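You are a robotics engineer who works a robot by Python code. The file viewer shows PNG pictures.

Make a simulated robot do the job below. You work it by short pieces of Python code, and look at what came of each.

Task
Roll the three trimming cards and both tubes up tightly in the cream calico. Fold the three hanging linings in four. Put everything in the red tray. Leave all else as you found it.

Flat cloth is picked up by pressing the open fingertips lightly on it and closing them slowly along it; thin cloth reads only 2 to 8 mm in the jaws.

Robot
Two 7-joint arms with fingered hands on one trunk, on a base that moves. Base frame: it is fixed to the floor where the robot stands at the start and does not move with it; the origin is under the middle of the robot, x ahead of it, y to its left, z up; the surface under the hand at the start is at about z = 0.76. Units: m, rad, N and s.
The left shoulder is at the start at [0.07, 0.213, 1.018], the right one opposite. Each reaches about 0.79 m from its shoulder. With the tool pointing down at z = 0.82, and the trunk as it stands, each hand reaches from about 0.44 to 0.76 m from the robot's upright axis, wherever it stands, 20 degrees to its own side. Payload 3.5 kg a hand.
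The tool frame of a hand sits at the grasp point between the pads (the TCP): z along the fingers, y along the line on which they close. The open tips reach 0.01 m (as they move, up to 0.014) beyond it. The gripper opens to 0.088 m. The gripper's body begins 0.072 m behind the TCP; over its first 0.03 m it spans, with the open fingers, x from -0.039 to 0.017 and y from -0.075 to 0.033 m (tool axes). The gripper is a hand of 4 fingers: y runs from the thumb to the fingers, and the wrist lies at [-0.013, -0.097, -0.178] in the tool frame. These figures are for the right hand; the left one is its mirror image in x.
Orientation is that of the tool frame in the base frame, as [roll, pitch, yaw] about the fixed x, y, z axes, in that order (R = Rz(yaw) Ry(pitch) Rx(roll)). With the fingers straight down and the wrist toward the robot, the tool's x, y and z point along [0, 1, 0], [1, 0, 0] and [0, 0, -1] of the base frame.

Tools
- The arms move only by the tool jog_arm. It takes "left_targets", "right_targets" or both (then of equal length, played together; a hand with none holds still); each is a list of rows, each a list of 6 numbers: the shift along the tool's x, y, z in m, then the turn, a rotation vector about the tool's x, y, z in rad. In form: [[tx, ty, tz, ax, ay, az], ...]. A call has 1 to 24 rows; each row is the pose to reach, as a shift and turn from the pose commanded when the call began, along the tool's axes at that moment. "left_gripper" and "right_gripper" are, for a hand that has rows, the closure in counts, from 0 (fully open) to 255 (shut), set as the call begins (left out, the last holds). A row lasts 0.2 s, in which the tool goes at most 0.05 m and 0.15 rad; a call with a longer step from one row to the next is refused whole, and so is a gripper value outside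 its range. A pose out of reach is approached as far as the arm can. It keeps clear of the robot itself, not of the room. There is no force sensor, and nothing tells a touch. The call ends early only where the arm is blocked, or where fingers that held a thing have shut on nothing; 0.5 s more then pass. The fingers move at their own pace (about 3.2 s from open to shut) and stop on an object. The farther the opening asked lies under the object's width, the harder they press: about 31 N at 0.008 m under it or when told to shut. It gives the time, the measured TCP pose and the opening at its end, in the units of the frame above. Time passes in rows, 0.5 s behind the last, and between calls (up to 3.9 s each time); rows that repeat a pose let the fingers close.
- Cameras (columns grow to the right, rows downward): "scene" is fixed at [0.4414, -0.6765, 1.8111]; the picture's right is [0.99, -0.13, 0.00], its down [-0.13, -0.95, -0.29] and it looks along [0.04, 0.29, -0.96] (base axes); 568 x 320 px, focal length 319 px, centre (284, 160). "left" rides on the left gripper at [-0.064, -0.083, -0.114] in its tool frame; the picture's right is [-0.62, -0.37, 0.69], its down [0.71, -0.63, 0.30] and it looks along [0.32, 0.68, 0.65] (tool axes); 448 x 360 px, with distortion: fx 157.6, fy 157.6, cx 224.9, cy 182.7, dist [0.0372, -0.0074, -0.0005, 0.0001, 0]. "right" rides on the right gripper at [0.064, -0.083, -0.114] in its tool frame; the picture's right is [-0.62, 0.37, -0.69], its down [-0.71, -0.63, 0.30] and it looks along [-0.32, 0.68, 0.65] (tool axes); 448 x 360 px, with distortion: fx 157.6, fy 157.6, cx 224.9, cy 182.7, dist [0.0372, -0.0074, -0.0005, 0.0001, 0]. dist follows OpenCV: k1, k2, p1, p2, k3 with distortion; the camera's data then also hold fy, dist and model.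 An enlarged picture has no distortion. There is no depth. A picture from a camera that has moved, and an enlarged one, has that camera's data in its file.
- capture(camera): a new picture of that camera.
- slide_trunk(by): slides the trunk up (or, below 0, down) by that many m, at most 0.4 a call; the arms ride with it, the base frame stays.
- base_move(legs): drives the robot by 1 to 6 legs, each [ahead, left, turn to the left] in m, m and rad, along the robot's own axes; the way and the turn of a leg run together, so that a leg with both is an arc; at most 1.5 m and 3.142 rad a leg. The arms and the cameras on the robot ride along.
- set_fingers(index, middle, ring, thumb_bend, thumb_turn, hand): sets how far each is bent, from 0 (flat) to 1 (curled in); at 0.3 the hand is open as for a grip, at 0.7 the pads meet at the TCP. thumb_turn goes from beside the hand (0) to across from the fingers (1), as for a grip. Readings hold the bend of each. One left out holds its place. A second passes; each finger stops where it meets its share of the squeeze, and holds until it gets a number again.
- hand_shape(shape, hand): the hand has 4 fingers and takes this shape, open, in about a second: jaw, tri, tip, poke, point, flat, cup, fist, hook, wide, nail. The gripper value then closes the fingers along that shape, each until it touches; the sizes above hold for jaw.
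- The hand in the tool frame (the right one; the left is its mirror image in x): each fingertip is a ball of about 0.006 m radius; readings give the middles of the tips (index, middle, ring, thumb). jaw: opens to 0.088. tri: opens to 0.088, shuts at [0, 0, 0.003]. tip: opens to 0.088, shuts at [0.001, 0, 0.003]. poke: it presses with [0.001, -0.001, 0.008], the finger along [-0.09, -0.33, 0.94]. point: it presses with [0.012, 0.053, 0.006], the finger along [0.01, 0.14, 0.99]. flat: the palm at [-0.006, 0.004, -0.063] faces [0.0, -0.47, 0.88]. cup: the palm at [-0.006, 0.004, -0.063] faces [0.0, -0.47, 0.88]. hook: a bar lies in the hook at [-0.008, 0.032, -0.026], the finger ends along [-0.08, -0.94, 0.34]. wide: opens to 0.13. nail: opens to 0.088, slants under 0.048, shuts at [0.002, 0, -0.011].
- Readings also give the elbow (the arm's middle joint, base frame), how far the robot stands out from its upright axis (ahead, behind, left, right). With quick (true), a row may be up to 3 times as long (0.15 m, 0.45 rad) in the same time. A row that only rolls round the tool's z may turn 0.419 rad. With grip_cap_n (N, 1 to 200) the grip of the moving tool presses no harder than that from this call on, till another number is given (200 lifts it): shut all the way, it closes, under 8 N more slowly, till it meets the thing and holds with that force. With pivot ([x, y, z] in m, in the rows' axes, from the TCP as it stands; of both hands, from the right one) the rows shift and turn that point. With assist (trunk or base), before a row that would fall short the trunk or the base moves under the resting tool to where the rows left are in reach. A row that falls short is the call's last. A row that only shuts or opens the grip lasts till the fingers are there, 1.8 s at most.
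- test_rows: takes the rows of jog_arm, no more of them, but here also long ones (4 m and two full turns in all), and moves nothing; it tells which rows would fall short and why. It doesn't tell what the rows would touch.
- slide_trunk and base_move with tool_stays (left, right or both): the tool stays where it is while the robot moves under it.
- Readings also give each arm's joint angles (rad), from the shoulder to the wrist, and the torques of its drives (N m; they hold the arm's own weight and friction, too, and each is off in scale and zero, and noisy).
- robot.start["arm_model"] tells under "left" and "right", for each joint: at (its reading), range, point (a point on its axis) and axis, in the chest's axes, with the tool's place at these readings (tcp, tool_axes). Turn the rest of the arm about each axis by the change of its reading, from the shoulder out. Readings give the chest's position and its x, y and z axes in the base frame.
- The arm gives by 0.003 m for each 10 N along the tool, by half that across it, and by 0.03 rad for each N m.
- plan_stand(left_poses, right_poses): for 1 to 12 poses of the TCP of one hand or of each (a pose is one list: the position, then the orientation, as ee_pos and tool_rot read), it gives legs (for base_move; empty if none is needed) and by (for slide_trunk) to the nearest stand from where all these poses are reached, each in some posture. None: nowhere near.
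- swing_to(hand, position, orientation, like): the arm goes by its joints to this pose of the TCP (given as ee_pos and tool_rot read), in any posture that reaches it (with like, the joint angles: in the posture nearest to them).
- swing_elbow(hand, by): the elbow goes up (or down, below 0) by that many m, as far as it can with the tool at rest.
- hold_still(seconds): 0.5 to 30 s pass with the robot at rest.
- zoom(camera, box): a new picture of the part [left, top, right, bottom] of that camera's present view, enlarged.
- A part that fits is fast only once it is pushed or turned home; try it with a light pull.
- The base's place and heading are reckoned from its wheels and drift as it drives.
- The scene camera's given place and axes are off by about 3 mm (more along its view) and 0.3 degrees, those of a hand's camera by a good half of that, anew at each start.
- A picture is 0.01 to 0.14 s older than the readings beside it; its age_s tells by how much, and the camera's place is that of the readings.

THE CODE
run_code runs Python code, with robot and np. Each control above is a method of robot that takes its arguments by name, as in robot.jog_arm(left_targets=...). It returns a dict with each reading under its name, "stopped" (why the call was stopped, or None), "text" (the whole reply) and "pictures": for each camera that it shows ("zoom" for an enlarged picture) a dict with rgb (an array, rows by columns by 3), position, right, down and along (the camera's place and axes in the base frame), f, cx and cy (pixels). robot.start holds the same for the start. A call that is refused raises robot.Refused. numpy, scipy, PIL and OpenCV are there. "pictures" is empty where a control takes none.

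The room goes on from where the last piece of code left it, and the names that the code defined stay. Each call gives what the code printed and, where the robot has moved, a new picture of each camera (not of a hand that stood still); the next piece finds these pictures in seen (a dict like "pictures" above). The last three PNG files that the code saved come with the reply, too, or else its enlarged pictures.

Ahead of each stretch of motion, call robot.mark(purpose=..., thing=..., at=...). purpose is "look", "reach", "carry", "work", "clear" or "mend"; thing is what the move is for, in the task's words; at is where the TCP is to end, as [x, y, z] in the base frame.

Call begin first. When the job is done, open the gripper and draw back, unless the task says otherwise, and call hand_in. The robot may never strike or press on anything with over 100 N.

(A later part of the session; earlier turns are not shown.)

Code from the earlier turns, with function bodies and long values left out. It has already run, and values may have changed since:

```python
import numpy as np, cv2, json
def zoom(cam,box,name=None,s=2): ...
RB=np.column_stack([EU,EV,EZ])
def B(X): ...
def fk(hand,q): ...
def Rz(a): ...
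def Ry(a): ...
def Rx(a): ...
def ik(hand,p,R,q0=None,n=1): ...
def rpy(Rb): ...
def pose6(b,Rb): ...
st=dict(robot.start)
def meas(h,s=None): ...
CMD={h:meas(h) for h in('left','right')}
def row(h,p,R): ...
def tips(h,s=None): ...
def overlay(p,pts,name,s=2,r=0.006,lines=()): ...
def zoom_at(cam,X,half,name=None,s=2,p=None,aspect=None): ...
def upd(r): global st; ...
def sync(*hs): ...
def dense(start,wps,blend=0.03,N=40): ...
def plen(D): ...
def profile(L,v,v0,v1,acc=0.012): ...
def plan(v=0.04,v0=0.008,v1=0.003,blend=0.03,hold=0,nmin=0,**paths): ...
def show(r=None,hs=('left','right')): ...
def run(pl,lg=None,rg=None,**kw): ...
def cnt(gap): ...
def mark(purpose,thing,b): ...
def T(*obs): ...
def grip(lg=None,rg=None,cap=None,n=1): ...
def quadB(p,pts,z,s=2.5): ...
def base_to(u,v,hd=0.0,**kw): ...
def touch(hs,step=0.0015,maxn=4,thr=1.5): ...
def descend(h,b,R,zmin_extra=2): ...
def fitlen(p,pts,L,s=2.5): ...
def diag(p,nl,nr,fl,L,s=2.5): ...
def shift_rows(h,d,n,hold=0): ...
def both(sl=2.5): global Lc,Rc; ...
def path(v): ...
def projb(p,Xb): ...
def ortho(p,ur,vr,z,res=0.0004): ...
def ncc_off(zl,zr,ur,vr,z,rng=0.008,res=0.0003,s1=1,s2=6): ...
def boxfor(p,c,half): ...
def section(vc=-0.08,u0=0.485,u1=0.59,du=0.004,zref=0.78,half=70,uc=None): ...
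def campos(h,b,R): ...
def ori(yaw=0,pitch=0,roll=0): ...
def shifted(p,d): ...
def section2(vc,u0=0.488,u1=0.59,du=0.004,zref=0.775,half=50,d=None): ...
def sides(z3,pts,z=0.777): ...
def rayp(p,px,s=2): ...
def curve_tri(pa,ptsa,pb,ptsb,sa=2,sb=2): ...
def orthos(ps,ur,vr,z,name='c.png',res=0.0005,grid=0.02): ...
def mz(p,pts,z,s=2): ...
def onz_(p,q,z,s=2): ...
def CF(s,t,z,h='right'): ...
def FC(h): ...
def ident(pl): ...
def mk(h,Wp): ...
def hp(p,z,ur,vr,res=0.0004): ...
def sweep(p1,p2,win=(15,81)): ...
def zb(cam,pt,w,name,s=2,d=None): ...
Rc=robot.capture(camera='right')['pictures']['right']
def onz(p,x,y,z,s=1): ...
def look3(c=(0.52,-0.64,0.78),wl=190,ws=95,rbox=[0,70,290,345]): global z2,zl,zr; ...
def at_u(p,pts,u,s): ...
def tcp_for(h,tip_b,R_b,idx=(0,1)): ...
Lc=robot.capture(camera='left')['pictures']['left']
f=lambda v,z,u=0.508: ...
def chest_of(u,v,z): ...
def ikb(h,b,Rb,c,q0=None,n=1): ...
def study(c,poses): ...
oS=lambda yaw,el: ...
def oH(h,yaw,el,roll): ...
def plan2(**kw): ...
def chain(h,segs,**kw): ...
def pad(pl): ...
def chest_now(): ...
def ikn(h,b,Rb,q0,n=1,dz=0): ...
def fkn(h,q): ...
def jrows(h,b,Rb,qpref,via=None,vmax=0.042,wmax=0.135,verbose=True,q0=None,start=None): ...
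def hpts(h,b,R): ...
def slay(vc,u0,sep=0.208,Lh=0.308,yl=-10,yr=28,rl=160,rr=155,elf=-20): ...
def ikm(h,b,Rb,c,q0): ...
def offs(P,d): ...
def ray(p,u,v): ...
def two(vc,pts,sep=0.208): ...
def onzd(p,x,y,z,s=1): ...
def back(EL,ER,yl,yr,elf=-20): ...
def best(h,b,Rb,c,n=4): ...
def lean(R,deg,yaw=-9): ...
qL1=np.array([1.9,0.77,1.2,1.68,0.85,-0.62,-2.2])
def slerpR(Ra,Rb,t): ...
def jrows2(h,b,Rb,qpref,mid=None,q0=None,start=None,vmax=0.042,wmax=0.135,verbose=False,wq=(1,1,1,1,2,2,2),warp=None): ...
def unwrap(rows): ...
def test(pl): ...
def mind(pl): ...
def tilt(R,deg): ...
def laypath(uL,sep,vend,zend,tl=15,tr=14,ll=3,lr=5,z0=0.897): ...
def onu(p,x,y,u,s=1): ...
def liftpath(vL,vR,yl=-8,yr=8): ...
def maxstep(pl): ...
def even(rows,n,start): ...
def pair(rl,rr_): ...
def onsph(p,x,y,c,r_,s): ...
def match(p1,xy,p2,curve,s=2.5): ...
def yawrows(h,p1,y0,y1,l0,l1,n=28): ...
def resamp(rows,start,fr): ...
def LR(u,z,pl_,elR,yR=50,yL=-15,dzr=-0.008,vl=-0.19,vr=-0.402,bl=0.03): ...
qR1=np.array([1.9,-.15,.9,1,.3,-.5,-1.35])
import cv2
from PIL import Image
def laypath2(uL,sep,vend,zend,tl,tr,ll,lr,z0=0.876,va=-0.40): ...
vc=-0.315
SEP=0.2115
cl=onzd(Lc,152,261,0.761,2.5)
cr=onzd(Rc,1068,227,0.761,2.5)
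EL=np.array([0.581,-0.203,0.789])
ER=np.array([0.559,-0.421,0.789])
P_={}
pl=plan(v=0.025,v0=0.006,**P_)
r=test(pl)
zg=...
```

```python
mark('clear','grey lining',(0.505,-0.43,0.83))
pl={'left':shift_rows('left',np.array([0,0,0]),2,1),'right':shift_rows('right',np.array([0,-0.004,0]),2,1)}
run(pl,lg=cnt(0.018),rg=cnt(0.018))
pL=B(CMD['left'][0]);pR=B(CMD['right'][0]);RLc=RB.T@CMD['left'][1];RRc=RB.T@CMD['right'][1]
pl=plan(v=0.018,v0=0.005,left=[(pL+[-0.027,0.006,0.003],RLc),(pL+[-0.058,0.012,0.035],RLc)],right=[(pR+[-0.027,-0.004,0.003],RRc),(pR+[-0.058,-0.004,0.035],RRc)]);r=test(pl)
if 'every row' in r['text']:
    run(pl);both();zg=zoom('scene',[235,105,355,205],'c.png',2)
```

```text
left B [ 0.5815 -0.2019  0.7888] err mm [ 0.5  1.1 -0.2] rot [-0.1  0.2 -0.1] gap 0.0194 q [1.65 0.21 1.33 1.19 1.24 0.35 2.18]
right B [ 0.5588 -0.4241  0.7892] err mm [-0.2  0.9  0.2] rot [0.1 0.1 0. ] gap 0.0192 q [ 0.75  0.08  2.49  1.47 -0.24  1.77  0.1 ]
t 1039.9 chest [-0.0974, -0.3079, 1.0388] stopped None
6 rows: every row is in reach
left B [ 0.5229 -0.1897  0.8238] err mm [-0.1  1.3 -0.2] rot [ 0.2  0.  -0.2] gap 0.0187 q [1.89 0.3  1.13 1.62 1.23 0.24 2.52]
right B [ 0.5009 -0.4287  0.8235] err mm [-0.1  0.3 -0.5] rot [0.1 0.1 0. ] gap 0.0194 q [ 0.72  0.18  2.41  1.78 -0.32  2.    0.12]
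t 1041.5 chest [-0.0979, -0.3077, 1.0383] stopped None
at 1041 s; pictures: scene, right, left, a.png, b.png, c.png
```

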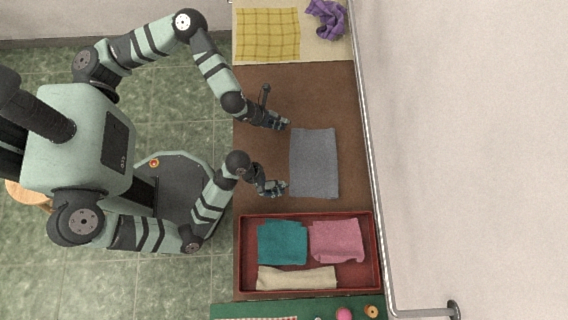

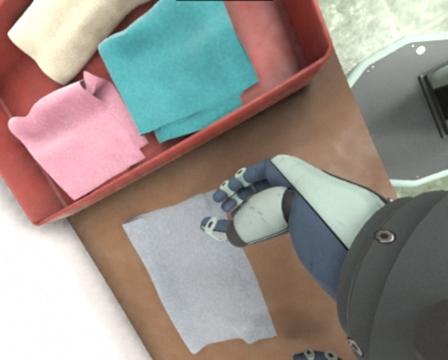

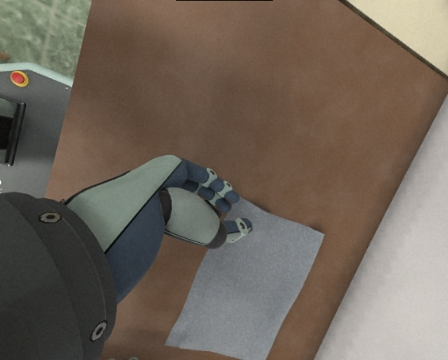

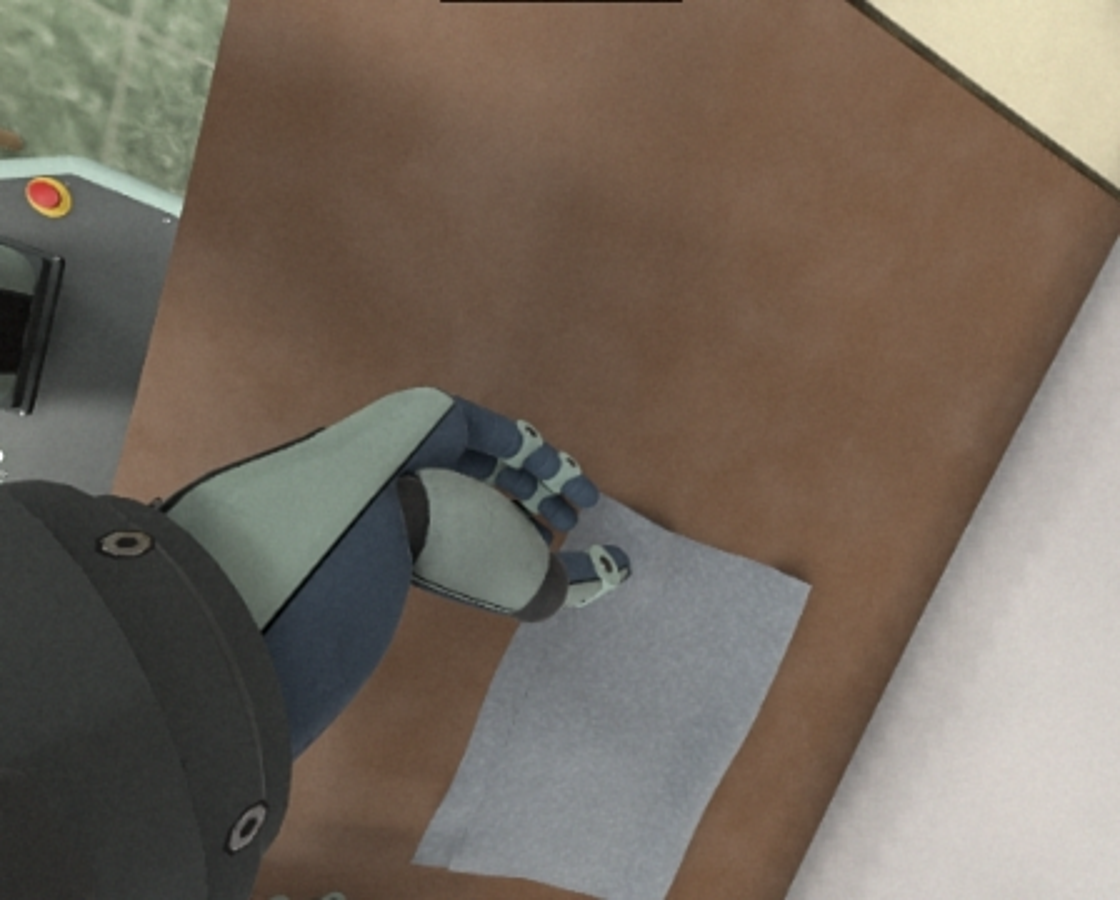

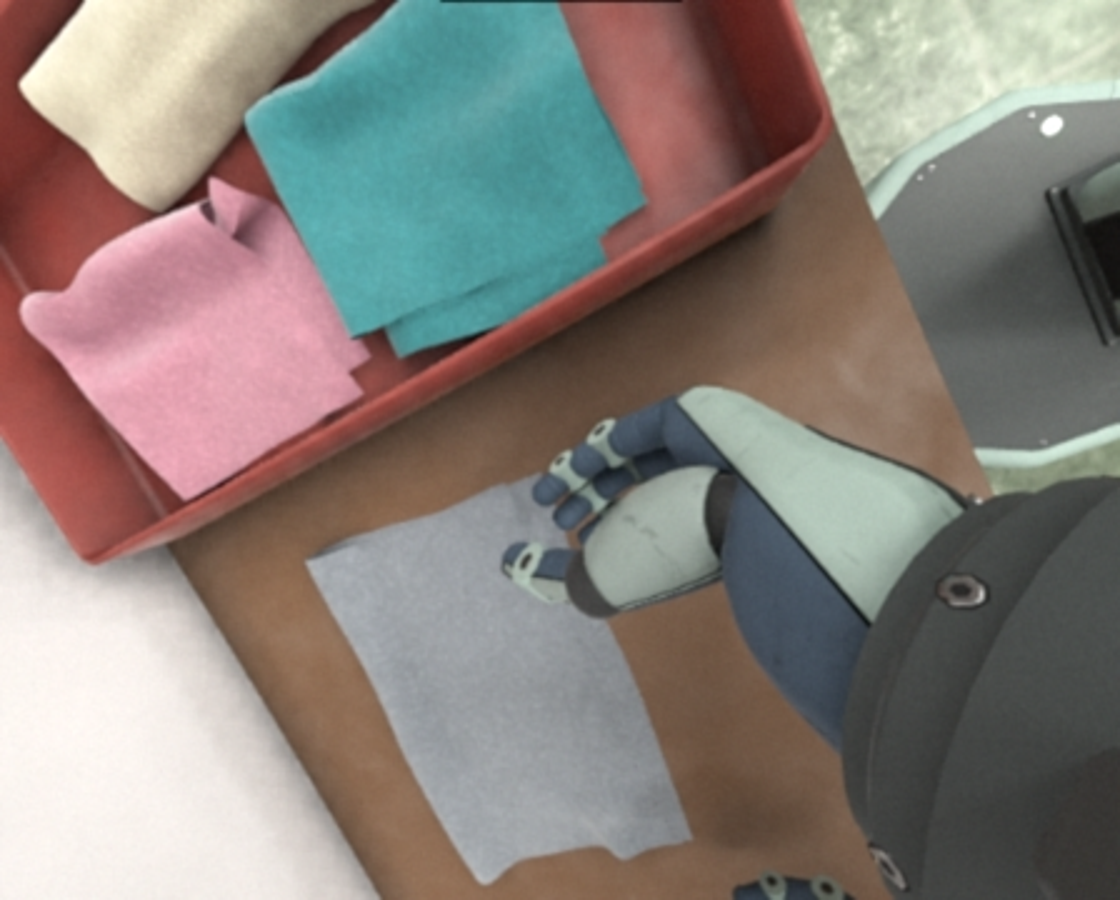

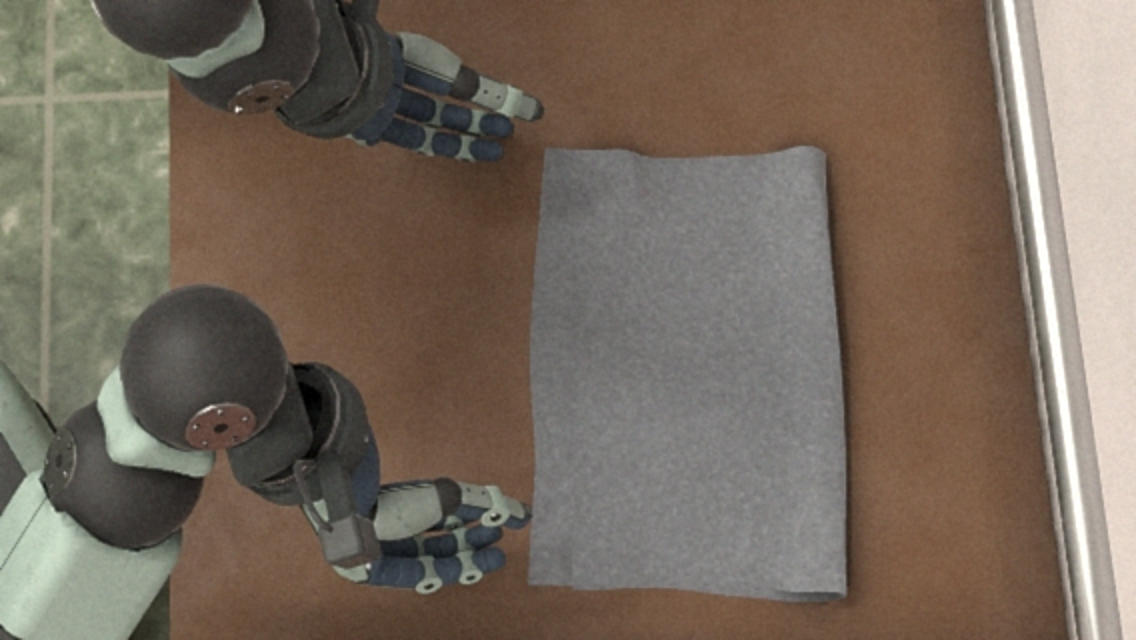

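```python
zg=zoom('scene',[275,120,355,202],'c.png',2)
zl=zoom('left',[155,190,335,360],'a.png',2.5)
zr=zoom('right',[180,230,300,360],'b.png',2.5)
```

```text
at 1041 s; pictures: c.png, a.png, b.png
```

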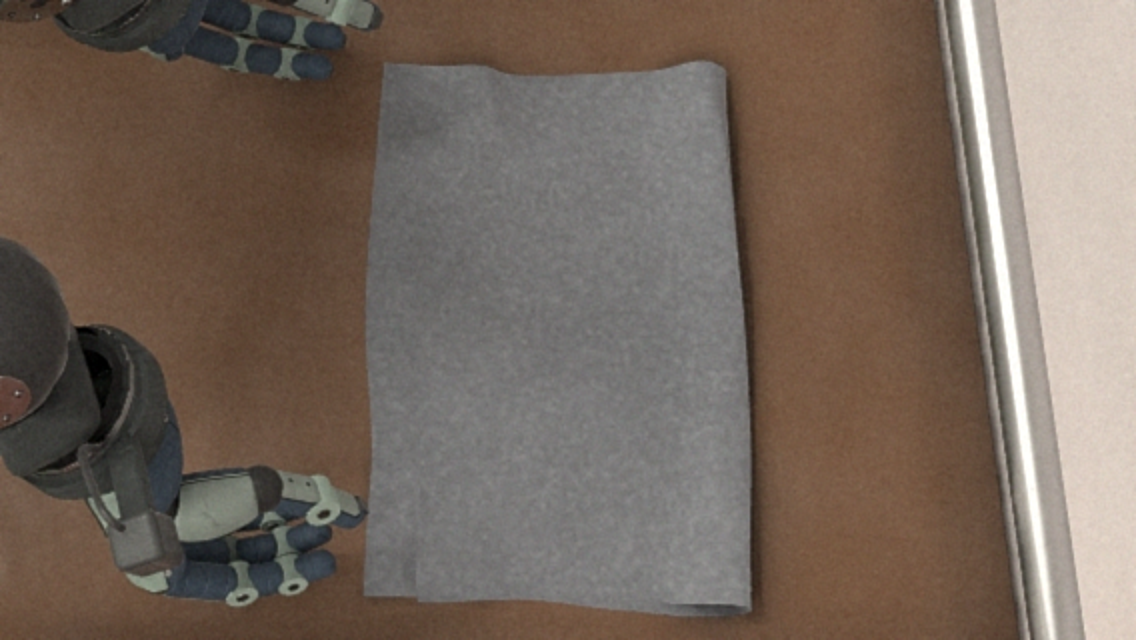

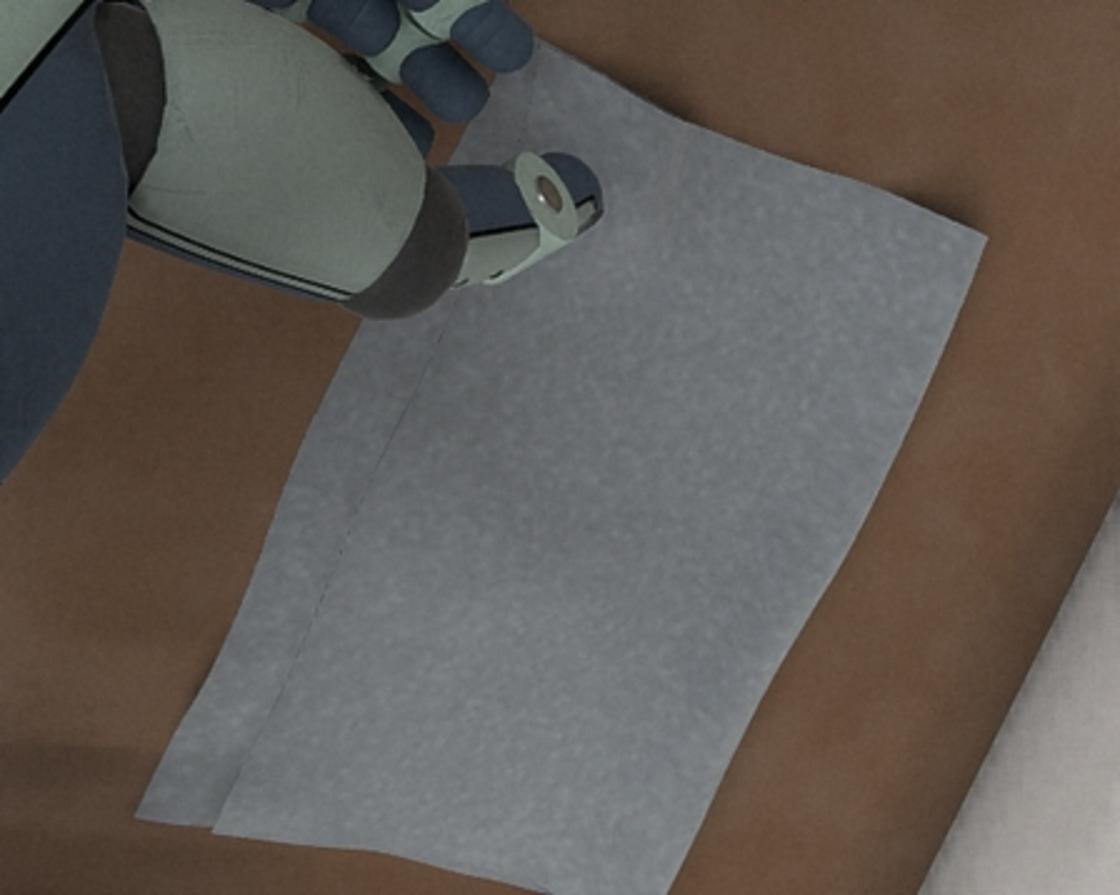

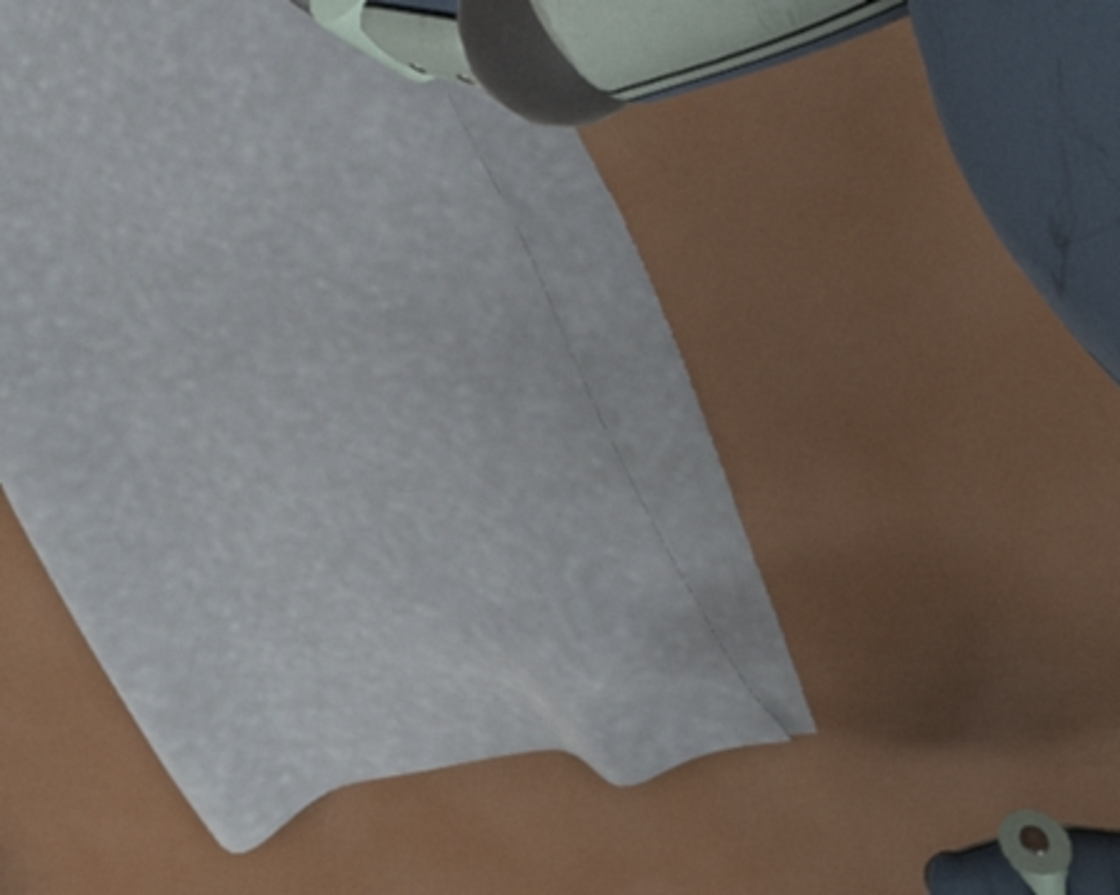

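```python
for p in [(385,63),(366,320),(364,597),(418,601),(540,76),(640,72),(540,601),(660,612),(725,66),(745,335),(751,612)]: print(p,onz(zg,*p,0.762,2))
print('Lcam low',[onz(zl,*p,0.761,2.5) for p in [(300,450),(255,575),(135,817)]],'top',[onz(zl,*p,0.762,2.5) for p in [(385,455),(335,570),(212,832)]])
print('Rcam low',[onz(zr,*p,0.761,2.5) for p in [(620,210),(700,400),(815,732)]],'top',[onz(zr,*p,0.762,2.5) for p in [(520,230),(600,415),(790,740)]])
print(st['left_joint angles'],st['right_joint angles'])
RLp=lean(ori(-93),3,0);RRp=tilt(lean(ori(86),5,0),2)
# after the turn the base goes to (0.06,-0.44); the hands ride along by this much
dB=np.array([0.06,-0.44,0])-B([*st['robot x, y, heading'][:2],0]);print(dB)
tL=np.array([0.543,-0.318,0.835])-dB;tR=np.array([0.657,-0.33,0.84])-dB
rl,_=jrows2('left',tL,RLp,qL1,mid=(0.46,-0.17,0.87),verbose=True)
rr,_=jrows2('right',tR,RRp,qR1,mid=(0.53,-0.34,0.89),verbose=True)
pl=pair(rl,rr);print(len(pl['left']),np.array(mind(pl)));r=test(pl)
```

```text
(385, 63) [ 0.545 -0.197  0.762]
(366, 320) [ 0.53  -0.318  0.762]
(364, 597) [ 0.523 -0.441  0.762]
(418, 601) [ 0.546 -0.444  0.762]
(540, 76) [ 0.615 -0.206  0.762]
(640, 72) [ 0.661 -0.206  0.762]
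(540, 601) [ 0.598 -0.446  0.762]
(660, 612) [ 0.648 -0.453  0.762]
(725, 66) [ 0.699 -0.205  0.762]
(745, 335) [ 0.696 -0.333  0.762]
(751, 612) [ 0.687 -0.455  0.762]
Lcam low [array([ 0.527, -0.307,  0.761]), array([ 0.527, -0.345,  0.761]), array([ 0.519, -0.424,  0.761])] top [array([ 0.549, -0.303,  0.762]), array([ 0.547, -0.339,  0.762]), array([ 0.541, -0.425,  0.762])]
Rcam low [array([ 0.517, -0.333,  0.761]), array([ 0.521, -0.289,  0.761]), array([ 0.534, -0.211,  0.761])] top [array([ 0.537, -0.337,  0.762]), array([ 0.542, -0.294,  0.762]), array([ 0.54 , -0.211,  0.762])]
[1.892, 0.298, 1.133, 1.62, 1.234, 0.237, 2.517] [0.723, 0.183, 2.409, 1.778, -0.319, 1.998, 0.115]
[ 0.1363 -0.1226  0.    ]
left e 0.0000 q1 [ 1.87  0.75  1.24  1.7   0.82 -0.53 -2.06] n 35
  tcp [ 0.521 -0.19   0.827] cam [ 0.474 -0.152  0.969] wrist [ 0.4  -0.22  0.99] elbow [ 0.27 -0.04  1.12] [1.9  0.31 1.13 1.62 1.23 0.23 2.45]
  tcp [ 0.509 -0.183  0.84 ] cam [ 0.486 -0.152  0.991] wrist [ 0.39 -0.19  1.01] elbow [ 0.26 -0.01  1.13] [1.96 0.4  1.13 1.7  1.21 0.15 2.04]
  tcp [ 0.496 -0.177  0.853] cam [ 0.493 -0.158  1.006] wrist [ 0.39 -0.16  1.03] elbow [0.25 0.02 1.14] [2.01 0.5  1.14 1.74 1.18 0.06 1.57]
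  tcp [ 0.483 -0.173  0.862] cam [ 0.49  -0.167  1.016] wrist [ 0.4  -0.14  1.04] elbow [0.23 0.04 1.14] [ 2.04  0.59  1.14  1.74  1.15 -0.01  1.11]
  tcp [ 0.471 -0.17   0.868] cam [ 0.476 -0.177  1.022] wrist [ 0.4  -0.11  1.05] elbow [0.22 0.06 1.14] [ 2.04  0.65  1.16  1.73  1.11 -0.09  0.65]
  tcp [ 0.46 -0.17  0.87] cam [ 0.454 -0.184  1.024] wrist [ 0.41 -0.1   1.05] elbow [0.22 0.07 1.14] [ 2.03  0.69  1.17  1.7   1.06 -0.16  0.21]
  tcp [ 0.449 -0.171  0.87 ] cam [ 0.425 -0.186  1.022] wrist [ 0.41 -0.09  1.05] elbow [0.22 0.07 1.13] [ 2.01  0.72  1.19  1.68  1.01 -0.23 -0.22]
  tcp [ 0.439 -0.174  0.867] cam [ 0.397 -0.181  1.015] wrist [ 0.42 -0.09  1.05] elbow [0.22 0.08 1.12] [ 1.99  0.73  1.21  1.67  0.97 -0.29 -0.61]
  tcp [ 0.43  -0.178  0.861] cam [ 0.37  -0.168  1.004] wrist [ 0.42 -0.09  1.04] elbow [0.22 0.08 1.12] [ 1.96  0.74  1.22  1.67  0.93 -0.35 -1.  ]
  tcp [ 0.422 -0.183  0.854] cam [ 0.351 -0.15   0.988] wrist [ 0.42 -0.09  1.04] elbow [0.22 0.08 1.11] [ 1.93  0.74  1.23  1.68  0.89 -0.41 -1.37]
  tcp [ 0.413 -0.189  0.844] cam [ 0.341 -0.126  0.966] wrist [ 0.42 -0.1   1.02] elbow [0.22 0.08 1.11] [ 1.9   0.75  1.24  1.69  0.85 -0.48 -1.76]
  tcp [ 0.408 -0.194  0.837] cam [ 0.341 -0.112  0.949] wrist [ 0.42 -0.1   1.02] elbow [0.22 0.08 1.1 ] [ 1.88  0.75  1.24  1.7   0.83 -0.52 -2.01]
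  tcp [ 0.407 -0.195  0.835] cam [ 0.341 -0.109  0.946] wrist [ 0.42 -0.1   1.01] elbow [0.22 0.08 1.1 ] [ 1.87  0.75  1.24  1.7   0.82 -0.53 -2.06]
right e 0.0000 q1 [ 1.85 -0.1   0.85  0.86  0.22 -0.74 -1.46] n 33
  tcp [ 0.503 -0.426  0.829] cam [ 0.444 -0.455  0.969] wrist [ 0.38 -0.38  0.98] elbow [ 0.21 -0.57  0.83] [ 0.72  0.21  2.38  1.8  -0.31  1.95  0.09]
  tcp [ 0.51  -0.414  0.848] cam [ 0.435 -0.438  0.981] wrist [ 0.35 -0.38  0.97] elbow [ 0.2  -0.6   0.84] [ 0.73  0.33  2.27  1.91 -0.27  1.77 -0.05]
  tcp [ 0.517 -0.399  0.864] cam [ 0.425 -0.419  0.987] wrist [ 0.33 -0.4   0.95] elbow [ 0.2  -0.64  0.85] [ 0.77  0.48  2.14  1.98 -0.23  1.54 -0.19]
  tcp [ 0.522 -0.383  0.876] cam [ 0.417 -0.402  0.988] wrist [ 0.33 -0.42  0.93] elbow [ 0.2  -0.67  0.88] [ 0.86  0.61  2.    1.99 -0.18  1.28 -0.33]
  tcp [ 0.526 -0.366  0.885] cam [ 0.41  -0.388  0.984] wrist [ 0.34 -0.44  0.93] elbow [ 0.21 -0.7   0.92] [ 1.01  0.71  1.84  1.97 -0.13  1.01 -0.48]
  tcp [ 0.529 -0.347  0.889] cam [ 0.406 -0.378  0.978] wrist [ 0.36 -0.45  0.93] elbow [ 0.21 -0.71  0.95] [ 1.18  0.76  1.68  1.9  -0.07  0.73 -0.62]
  tcp [ 0.531 -0.325  0.89 ] cam [ 0.407 -0.37   0.971] wrist [ 0.4  -0.46  0.94] elbow [ 0.23 -0.7   0.99] [ 1.39  0.74  1.5   1.78 -0.    0.41 -0.78]
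  tcp [ 0.531 -0.301  0.886] cam [ 0.412 -0.361  0.965] wrist [ 0.43 -0.46  0.96] elbow [ 0.25 -0.68  1.03] [ 1.58  0.65  1.33  1.63  0.06  0.12 -0.93]
  tcp [ 0.53  -0.277  0.879] cam [ 0.42  -0.348  0.962] wrist [ 0.46 -0.43  0.99] elbow [ 0.27 -0.64  1.08] [ 1.75  0.47  1.16  1.45  0.12 -0.15 -1.08]
  tcp [ 0.527 -0.249  0.866] cam [ 0.43  -0.326  0.958] wrist [ 0.49 -0.39  1.01] elbow [ 0.28 -0.57  1.11] [ 1.85  0.24  1.01  1.22  0.18 -0.41 -1.23]
  tcp [ 0.523 -0.22   0.848] cam [ 0.439 -0.301  0.95 ] wrist [ 0.51 -0.33  1.02] elbow [ 0.28 -0.5   1.11] [ 1.87 -0.01  0.9   0.97  0.21 -0.65 -1.39]
  tcp [ 0.521 -0.207  0.84 ] cam [ 0.441 -0.289  0.945] wrist [ 0.51 -0.31  1.01] elbow [ 0.28 -0.47  1.1 ] [ 1.85 -0.1   0.85  0.86  0.22 -0.74 -1.46]
34 [0.211 0.218 0.229 0.232 0.23  0.228 0.225 0.223 0.22  0.218 0.215 0.211
 0.208 0.204 0.2   0.196 0.191 0.187 0.182 0.176 0.171 0.166 0.16  0.152
 0.145 0.139 0.133 0.129 0.126 0.123 0.119 0.115 0.114 0.113]
34 rows: every row is in reach
at 1041 s; pictures: scene
```

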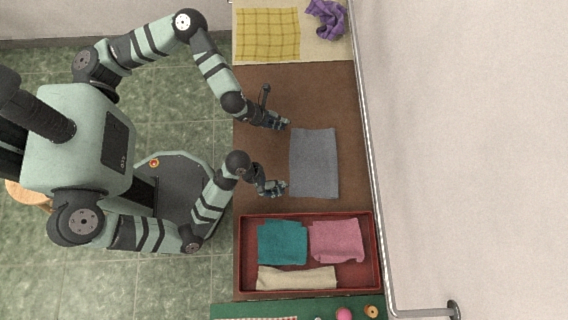

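```python
mark('reach','grey lining',(0.657,-0.325,0.79))
r=run(pl,lg=cnt(0.038),rg=cnt(0.040))
if not r['stopped'] and np.linalg.norm(B(meas('right')[0])-tR)<0.01:
    r=base_to(0.06,-0.44)
    pl=plan(v=0.025,left=[((0.545,-0.313,0.787),RLp)],right=[((0.657,-0.327,0.789),RRp)]);print(mind(pl));r=test(pl)
    if 'every row' in r['text']:
        run(pl);both();zc=zoom('scene',[255,110,375,205],'c.png',2)
```

```text
left B [ 0.407  -0.1935  0.8344] err mm [ 0.3  1.8 -0.6] rot [-0.1 -0.3  0.1] gap 0.0376 q [ 2.2   0.61  0.66  1.77  0.27 -0.61 -1.81]
right B [ 0.5208 -0.206   0.8394] err mm [ 0.1  1.4 -0.6] rot [ 0.1  0.  -0.1] gap 0.0396 q [ 1.8  -0.09  1.04  0.83  0.47 -0.7  -1.66]
t 1049.9 chest [-0.0974, -0.307, 1.0394] stopped None
base [ 0.0553 -0.4373  0.    ] -0.2566201561774083
left B [ 0.5395 -0.3185  0.8349] err mm [0. 0. 0.] rot [0. 0. 0.] gap 0.0376 q [ 2.2   0.6   0.66  1.77  0.27 -0.61 -1.81]
right B [ 0.6525 -0.3307  0.8396] err mm [0. 0. 0.] rot [0. 0. 0.] gap 0.0396 q [ 1.8  -0.09  1.04  0.83  0.47 -0.7  -1.66]
t 1052.1 chest [0.0234, -0.4405, 1.0391] stopped None
[np.float64(0.112), np.float64(0.112), np.float64(0.112), np.float64(0.111)]
4 rows: every row is in reach
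left B [ 0.5451 -0.3128  0.7872] err mm [0.1 0.2 0.2] rot [ 0.  -0.1 -0.1] gap 0.0376 q [ 2.09  0.58  0.62  1.72  0.21 -0.56 -1.86]
right B [ 0.6578 -0.3268  0.7889] err mm [ 0.8  0.2 -0.1] rot [-0.1  0.  -0.3] gap 0.0396 q [ 1.69 -0.14  0.98  0.73  0.4  -0.69 -1.68]
t 1053.3 chest [0.0239, -0.4407, 1.0391] stopped None
at 1053 s; pictures: scene, right, left, a.png, b.png, c.png
```

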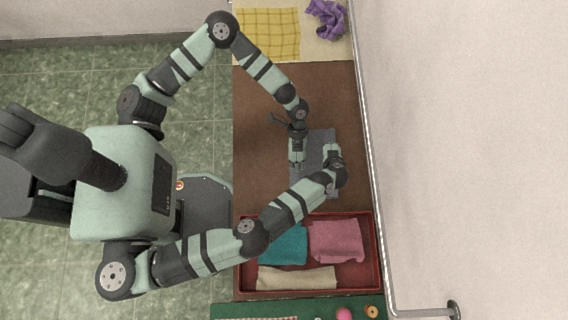

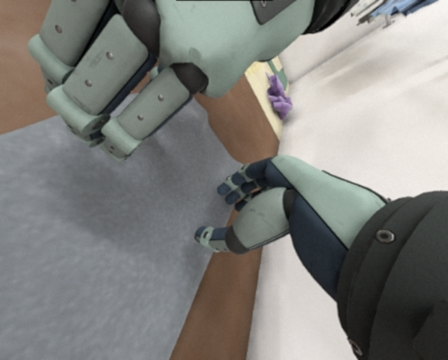

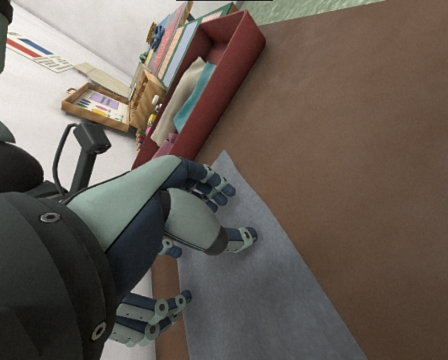

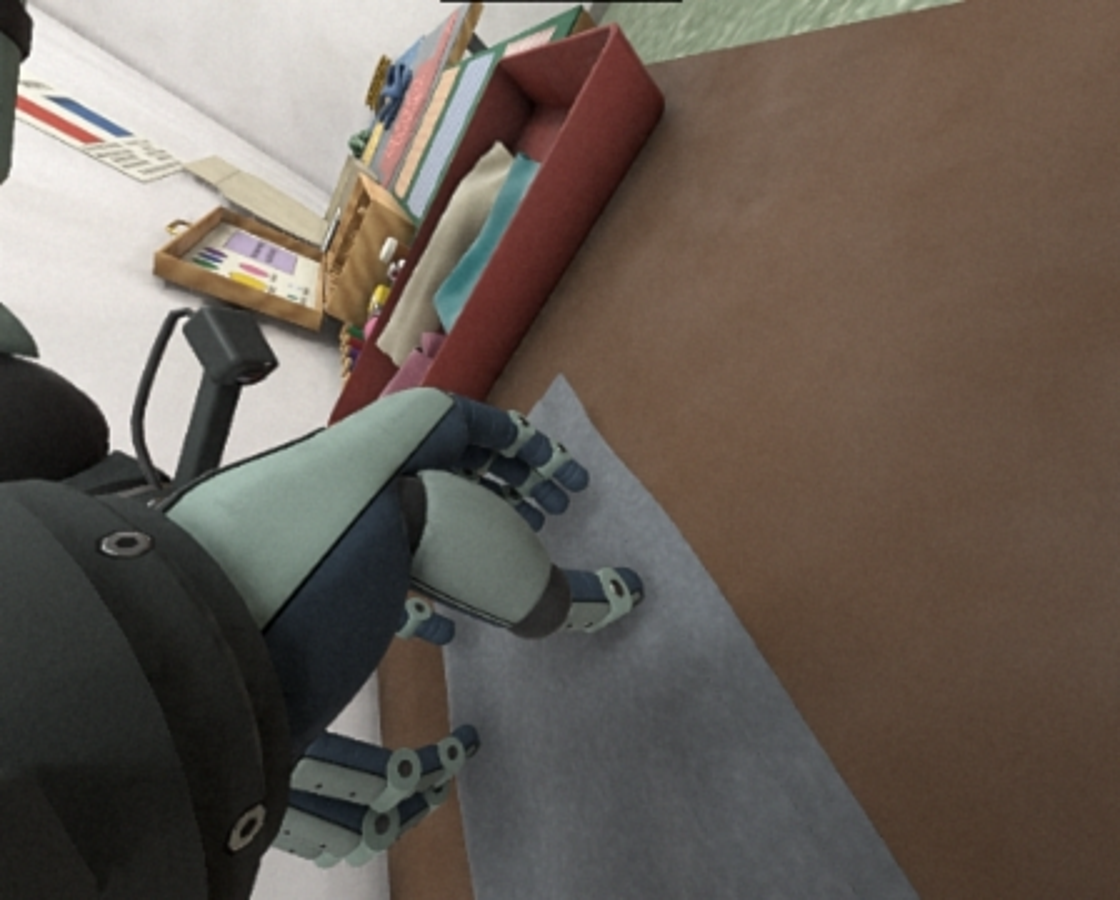

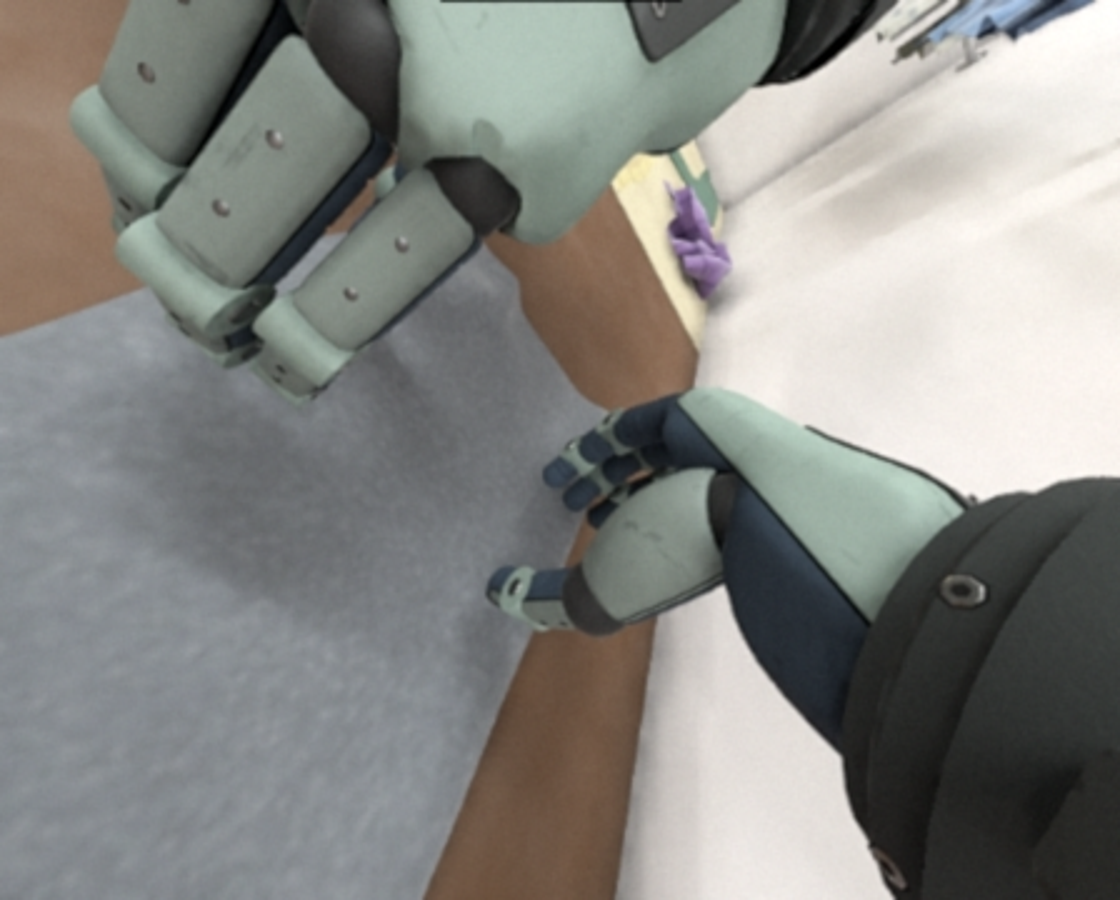

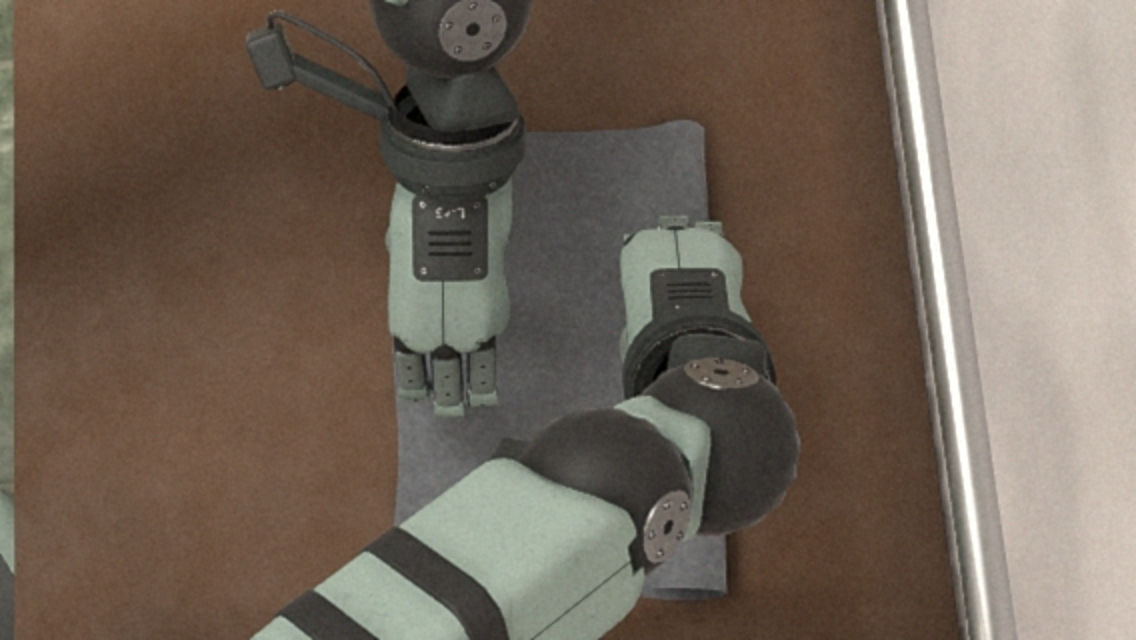

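```python
z2=zoom('left',[200,140,350,340],None)
print('tips L',[B(t).round(4) for t in tips('left')]);tR_=[B(t) for t in tips('right')];print('tips R',tR_)
for p in [(561,373),(620,460),(720,590),(820,745),(915,895)]: print('low hem',p,onzd(Lc,*p,0.761,2.5))
for p in [(445,660),(473,880)]: print('fold',p,onzd(Lc,*p,0.766,2.5))
for p in [(550,352),(575,388),(530,640),(428,890),(10,335),(130,295)]: print('Rc',p,onzd(Rc,*p,0.763,2.5))
print('R thumb seen by L',onu(Lc,440,630,tR_[3][0],2.5),tR_[3],'idx',onu(Lc,465,739,tR_[0][0],2.5),tR_[0])
g=cv2.resize(np.ascontiguousarray(z2['rgb']),None,fx=2.5,fy=2.5,interpolation=cv2.INTER_CUBIC)
g=np.clip((g.astype(float)-50)*2.2,0,255).astype(np.uint8)
for t in tips('left'):
    b=B(t);b[2]=0.762;a=np.array(projb(z2,b))*2.5;cv2.circle(g,(int(a[0]),int(a[1])),5,(255,255,0),1)
Image.fromarray(g).save('a.png')
```

```text
tips L [array([ 0.5391, -0.3372,  0.7833]), array([ 0.554 , -0.3382,  0.7841]), array([ 0.5681, -0.3397,  0.7868]), array([ 0.5468, -0.2879,  0.7845])]
tips R [array([ 0.656 , -0.3003,  0.7859]), array([ 0.6695, -0.3012,  0.7875]), array([ 0.6837, -0.302 ,  0.7912]), array([ 0.657 , -0.353 ,  0.7862])]
low hem (561, 373) [ 0.5176 -0.4218  0.761 ]
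low hem (620, 460) [ 0.5247 -0.3429  0.761 ]
low hem (720, 590) [ 0.5276 -0.272   0.761 ]
low hem (820, 745) [ 0.5338 -0.2279  0.761 ]
low hem (915, 895) [ 0.5379 -0.2007  0.761 ]
fold (445, 660) [ 0.6871 -0.3481  0.766 ]
fold (473, 880) [ 0.6978 -0.256   0.766 ]
Rc (550, 352) [ 0.6319 -0.2053  0.763 ]
Rc (575, 388) [ 0.6592 -0.2068  0.763 ]
Rc (530, 640) [ 0.6946 -0.3503  0.763 ]
Rc (428, 890) [ 0.6896 -0.4235  0.763 ]
Rc (10, 335) [ 0.5296 -0.3668  0.763 ]
Rc (130, 295) [ 0.5304 -0.3437  0.763 ]
R thumb seen by L [ 0.657  -0.3472  0.7847] [ 0.657  -0.353   0.7862] idx [ 0.656  -0.2933  0.7837] [ 0.656  -0.3003  0.7859]
at 1053 s; pictures: a.png
```

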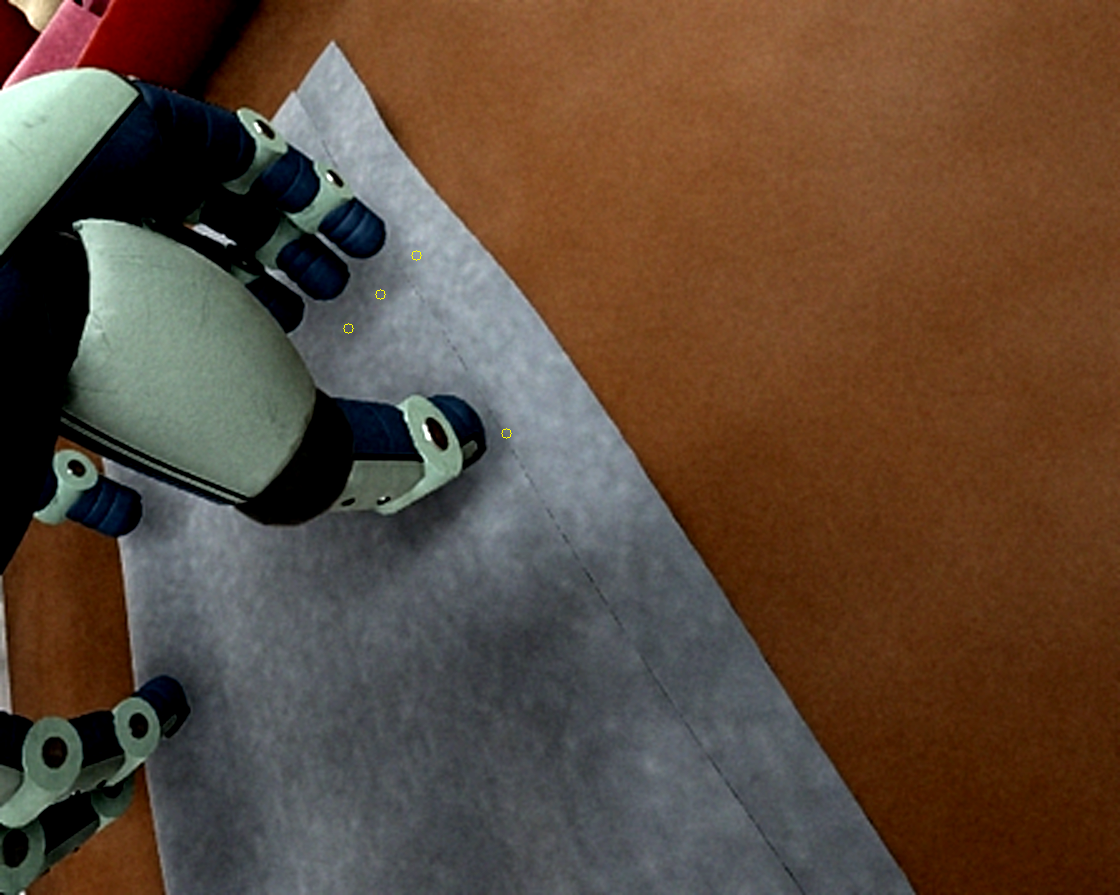

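```python
mark('reach','grey lining',(0.657,-0.33,0.764))
pl=plan(v=0.01,v1=0.002,left=[((0.544,-0.314,0.766),RLp)],right=[((0.657,-0.330,0.768),RRp)])
run(pl)
r=touch(['left','right'],0.002,3)
print(B(CMD['left'][0]),B(CMD['right'][0]))
z2=zoom('left',[200,165,290,255],'a.png',2.5);z3=zoom('right',[175,170,265,260],'b.png',2.5)
```

```text
left B [ 0.5438 -0.3143  0.7657] err mm [-0.2 -0.3 -0.3] rot [ 0.2 -0.1 -0.1] gap 0.0376 q [ 2.04  0.57  0.61  1.7   0.18 -0.53 -1.88]
right B [ 0.6578 -0.3301  0.7676] err mm [ 0.8 -0.1 -0.4] rot [-0.1  0.  -0.3] gap 0.0398 q [ 1.65 -0.14  0.96  0.71  0.37 -0.68 -1.69]
t 1054.4 chest [0.0237, -0.4408, 1.0391] stopped None
left z 0.7656 lag 1.9 dtau [-1.4 -0.7 -0.3  0.3  0.3  0.  -0. ] [[-0.0049, 0.0247, 0.0036], [0.0101, 0.0249, 0.0036], [0.0244, 0.0256, 0.0016], [-0.0002, -0.0251, 0.0022]]
right z 0.7673 lag 1.7 dtau [-1.7 -0.1 -0.6  0.5  0.2 -0.1  0. ] [[0.0041, 0.0262, 0.0037], [-0.0095, 0.0263, 0.0032], [-0.024, 0.0267, 0.0008], [0.0006, -0.0272, 0.0009]]
[ 0.544 -0.314  0.764] [ 0.657 -0.33   0.766]
at 1055 s; pictures: scene, right, left, a.png, b.png
```

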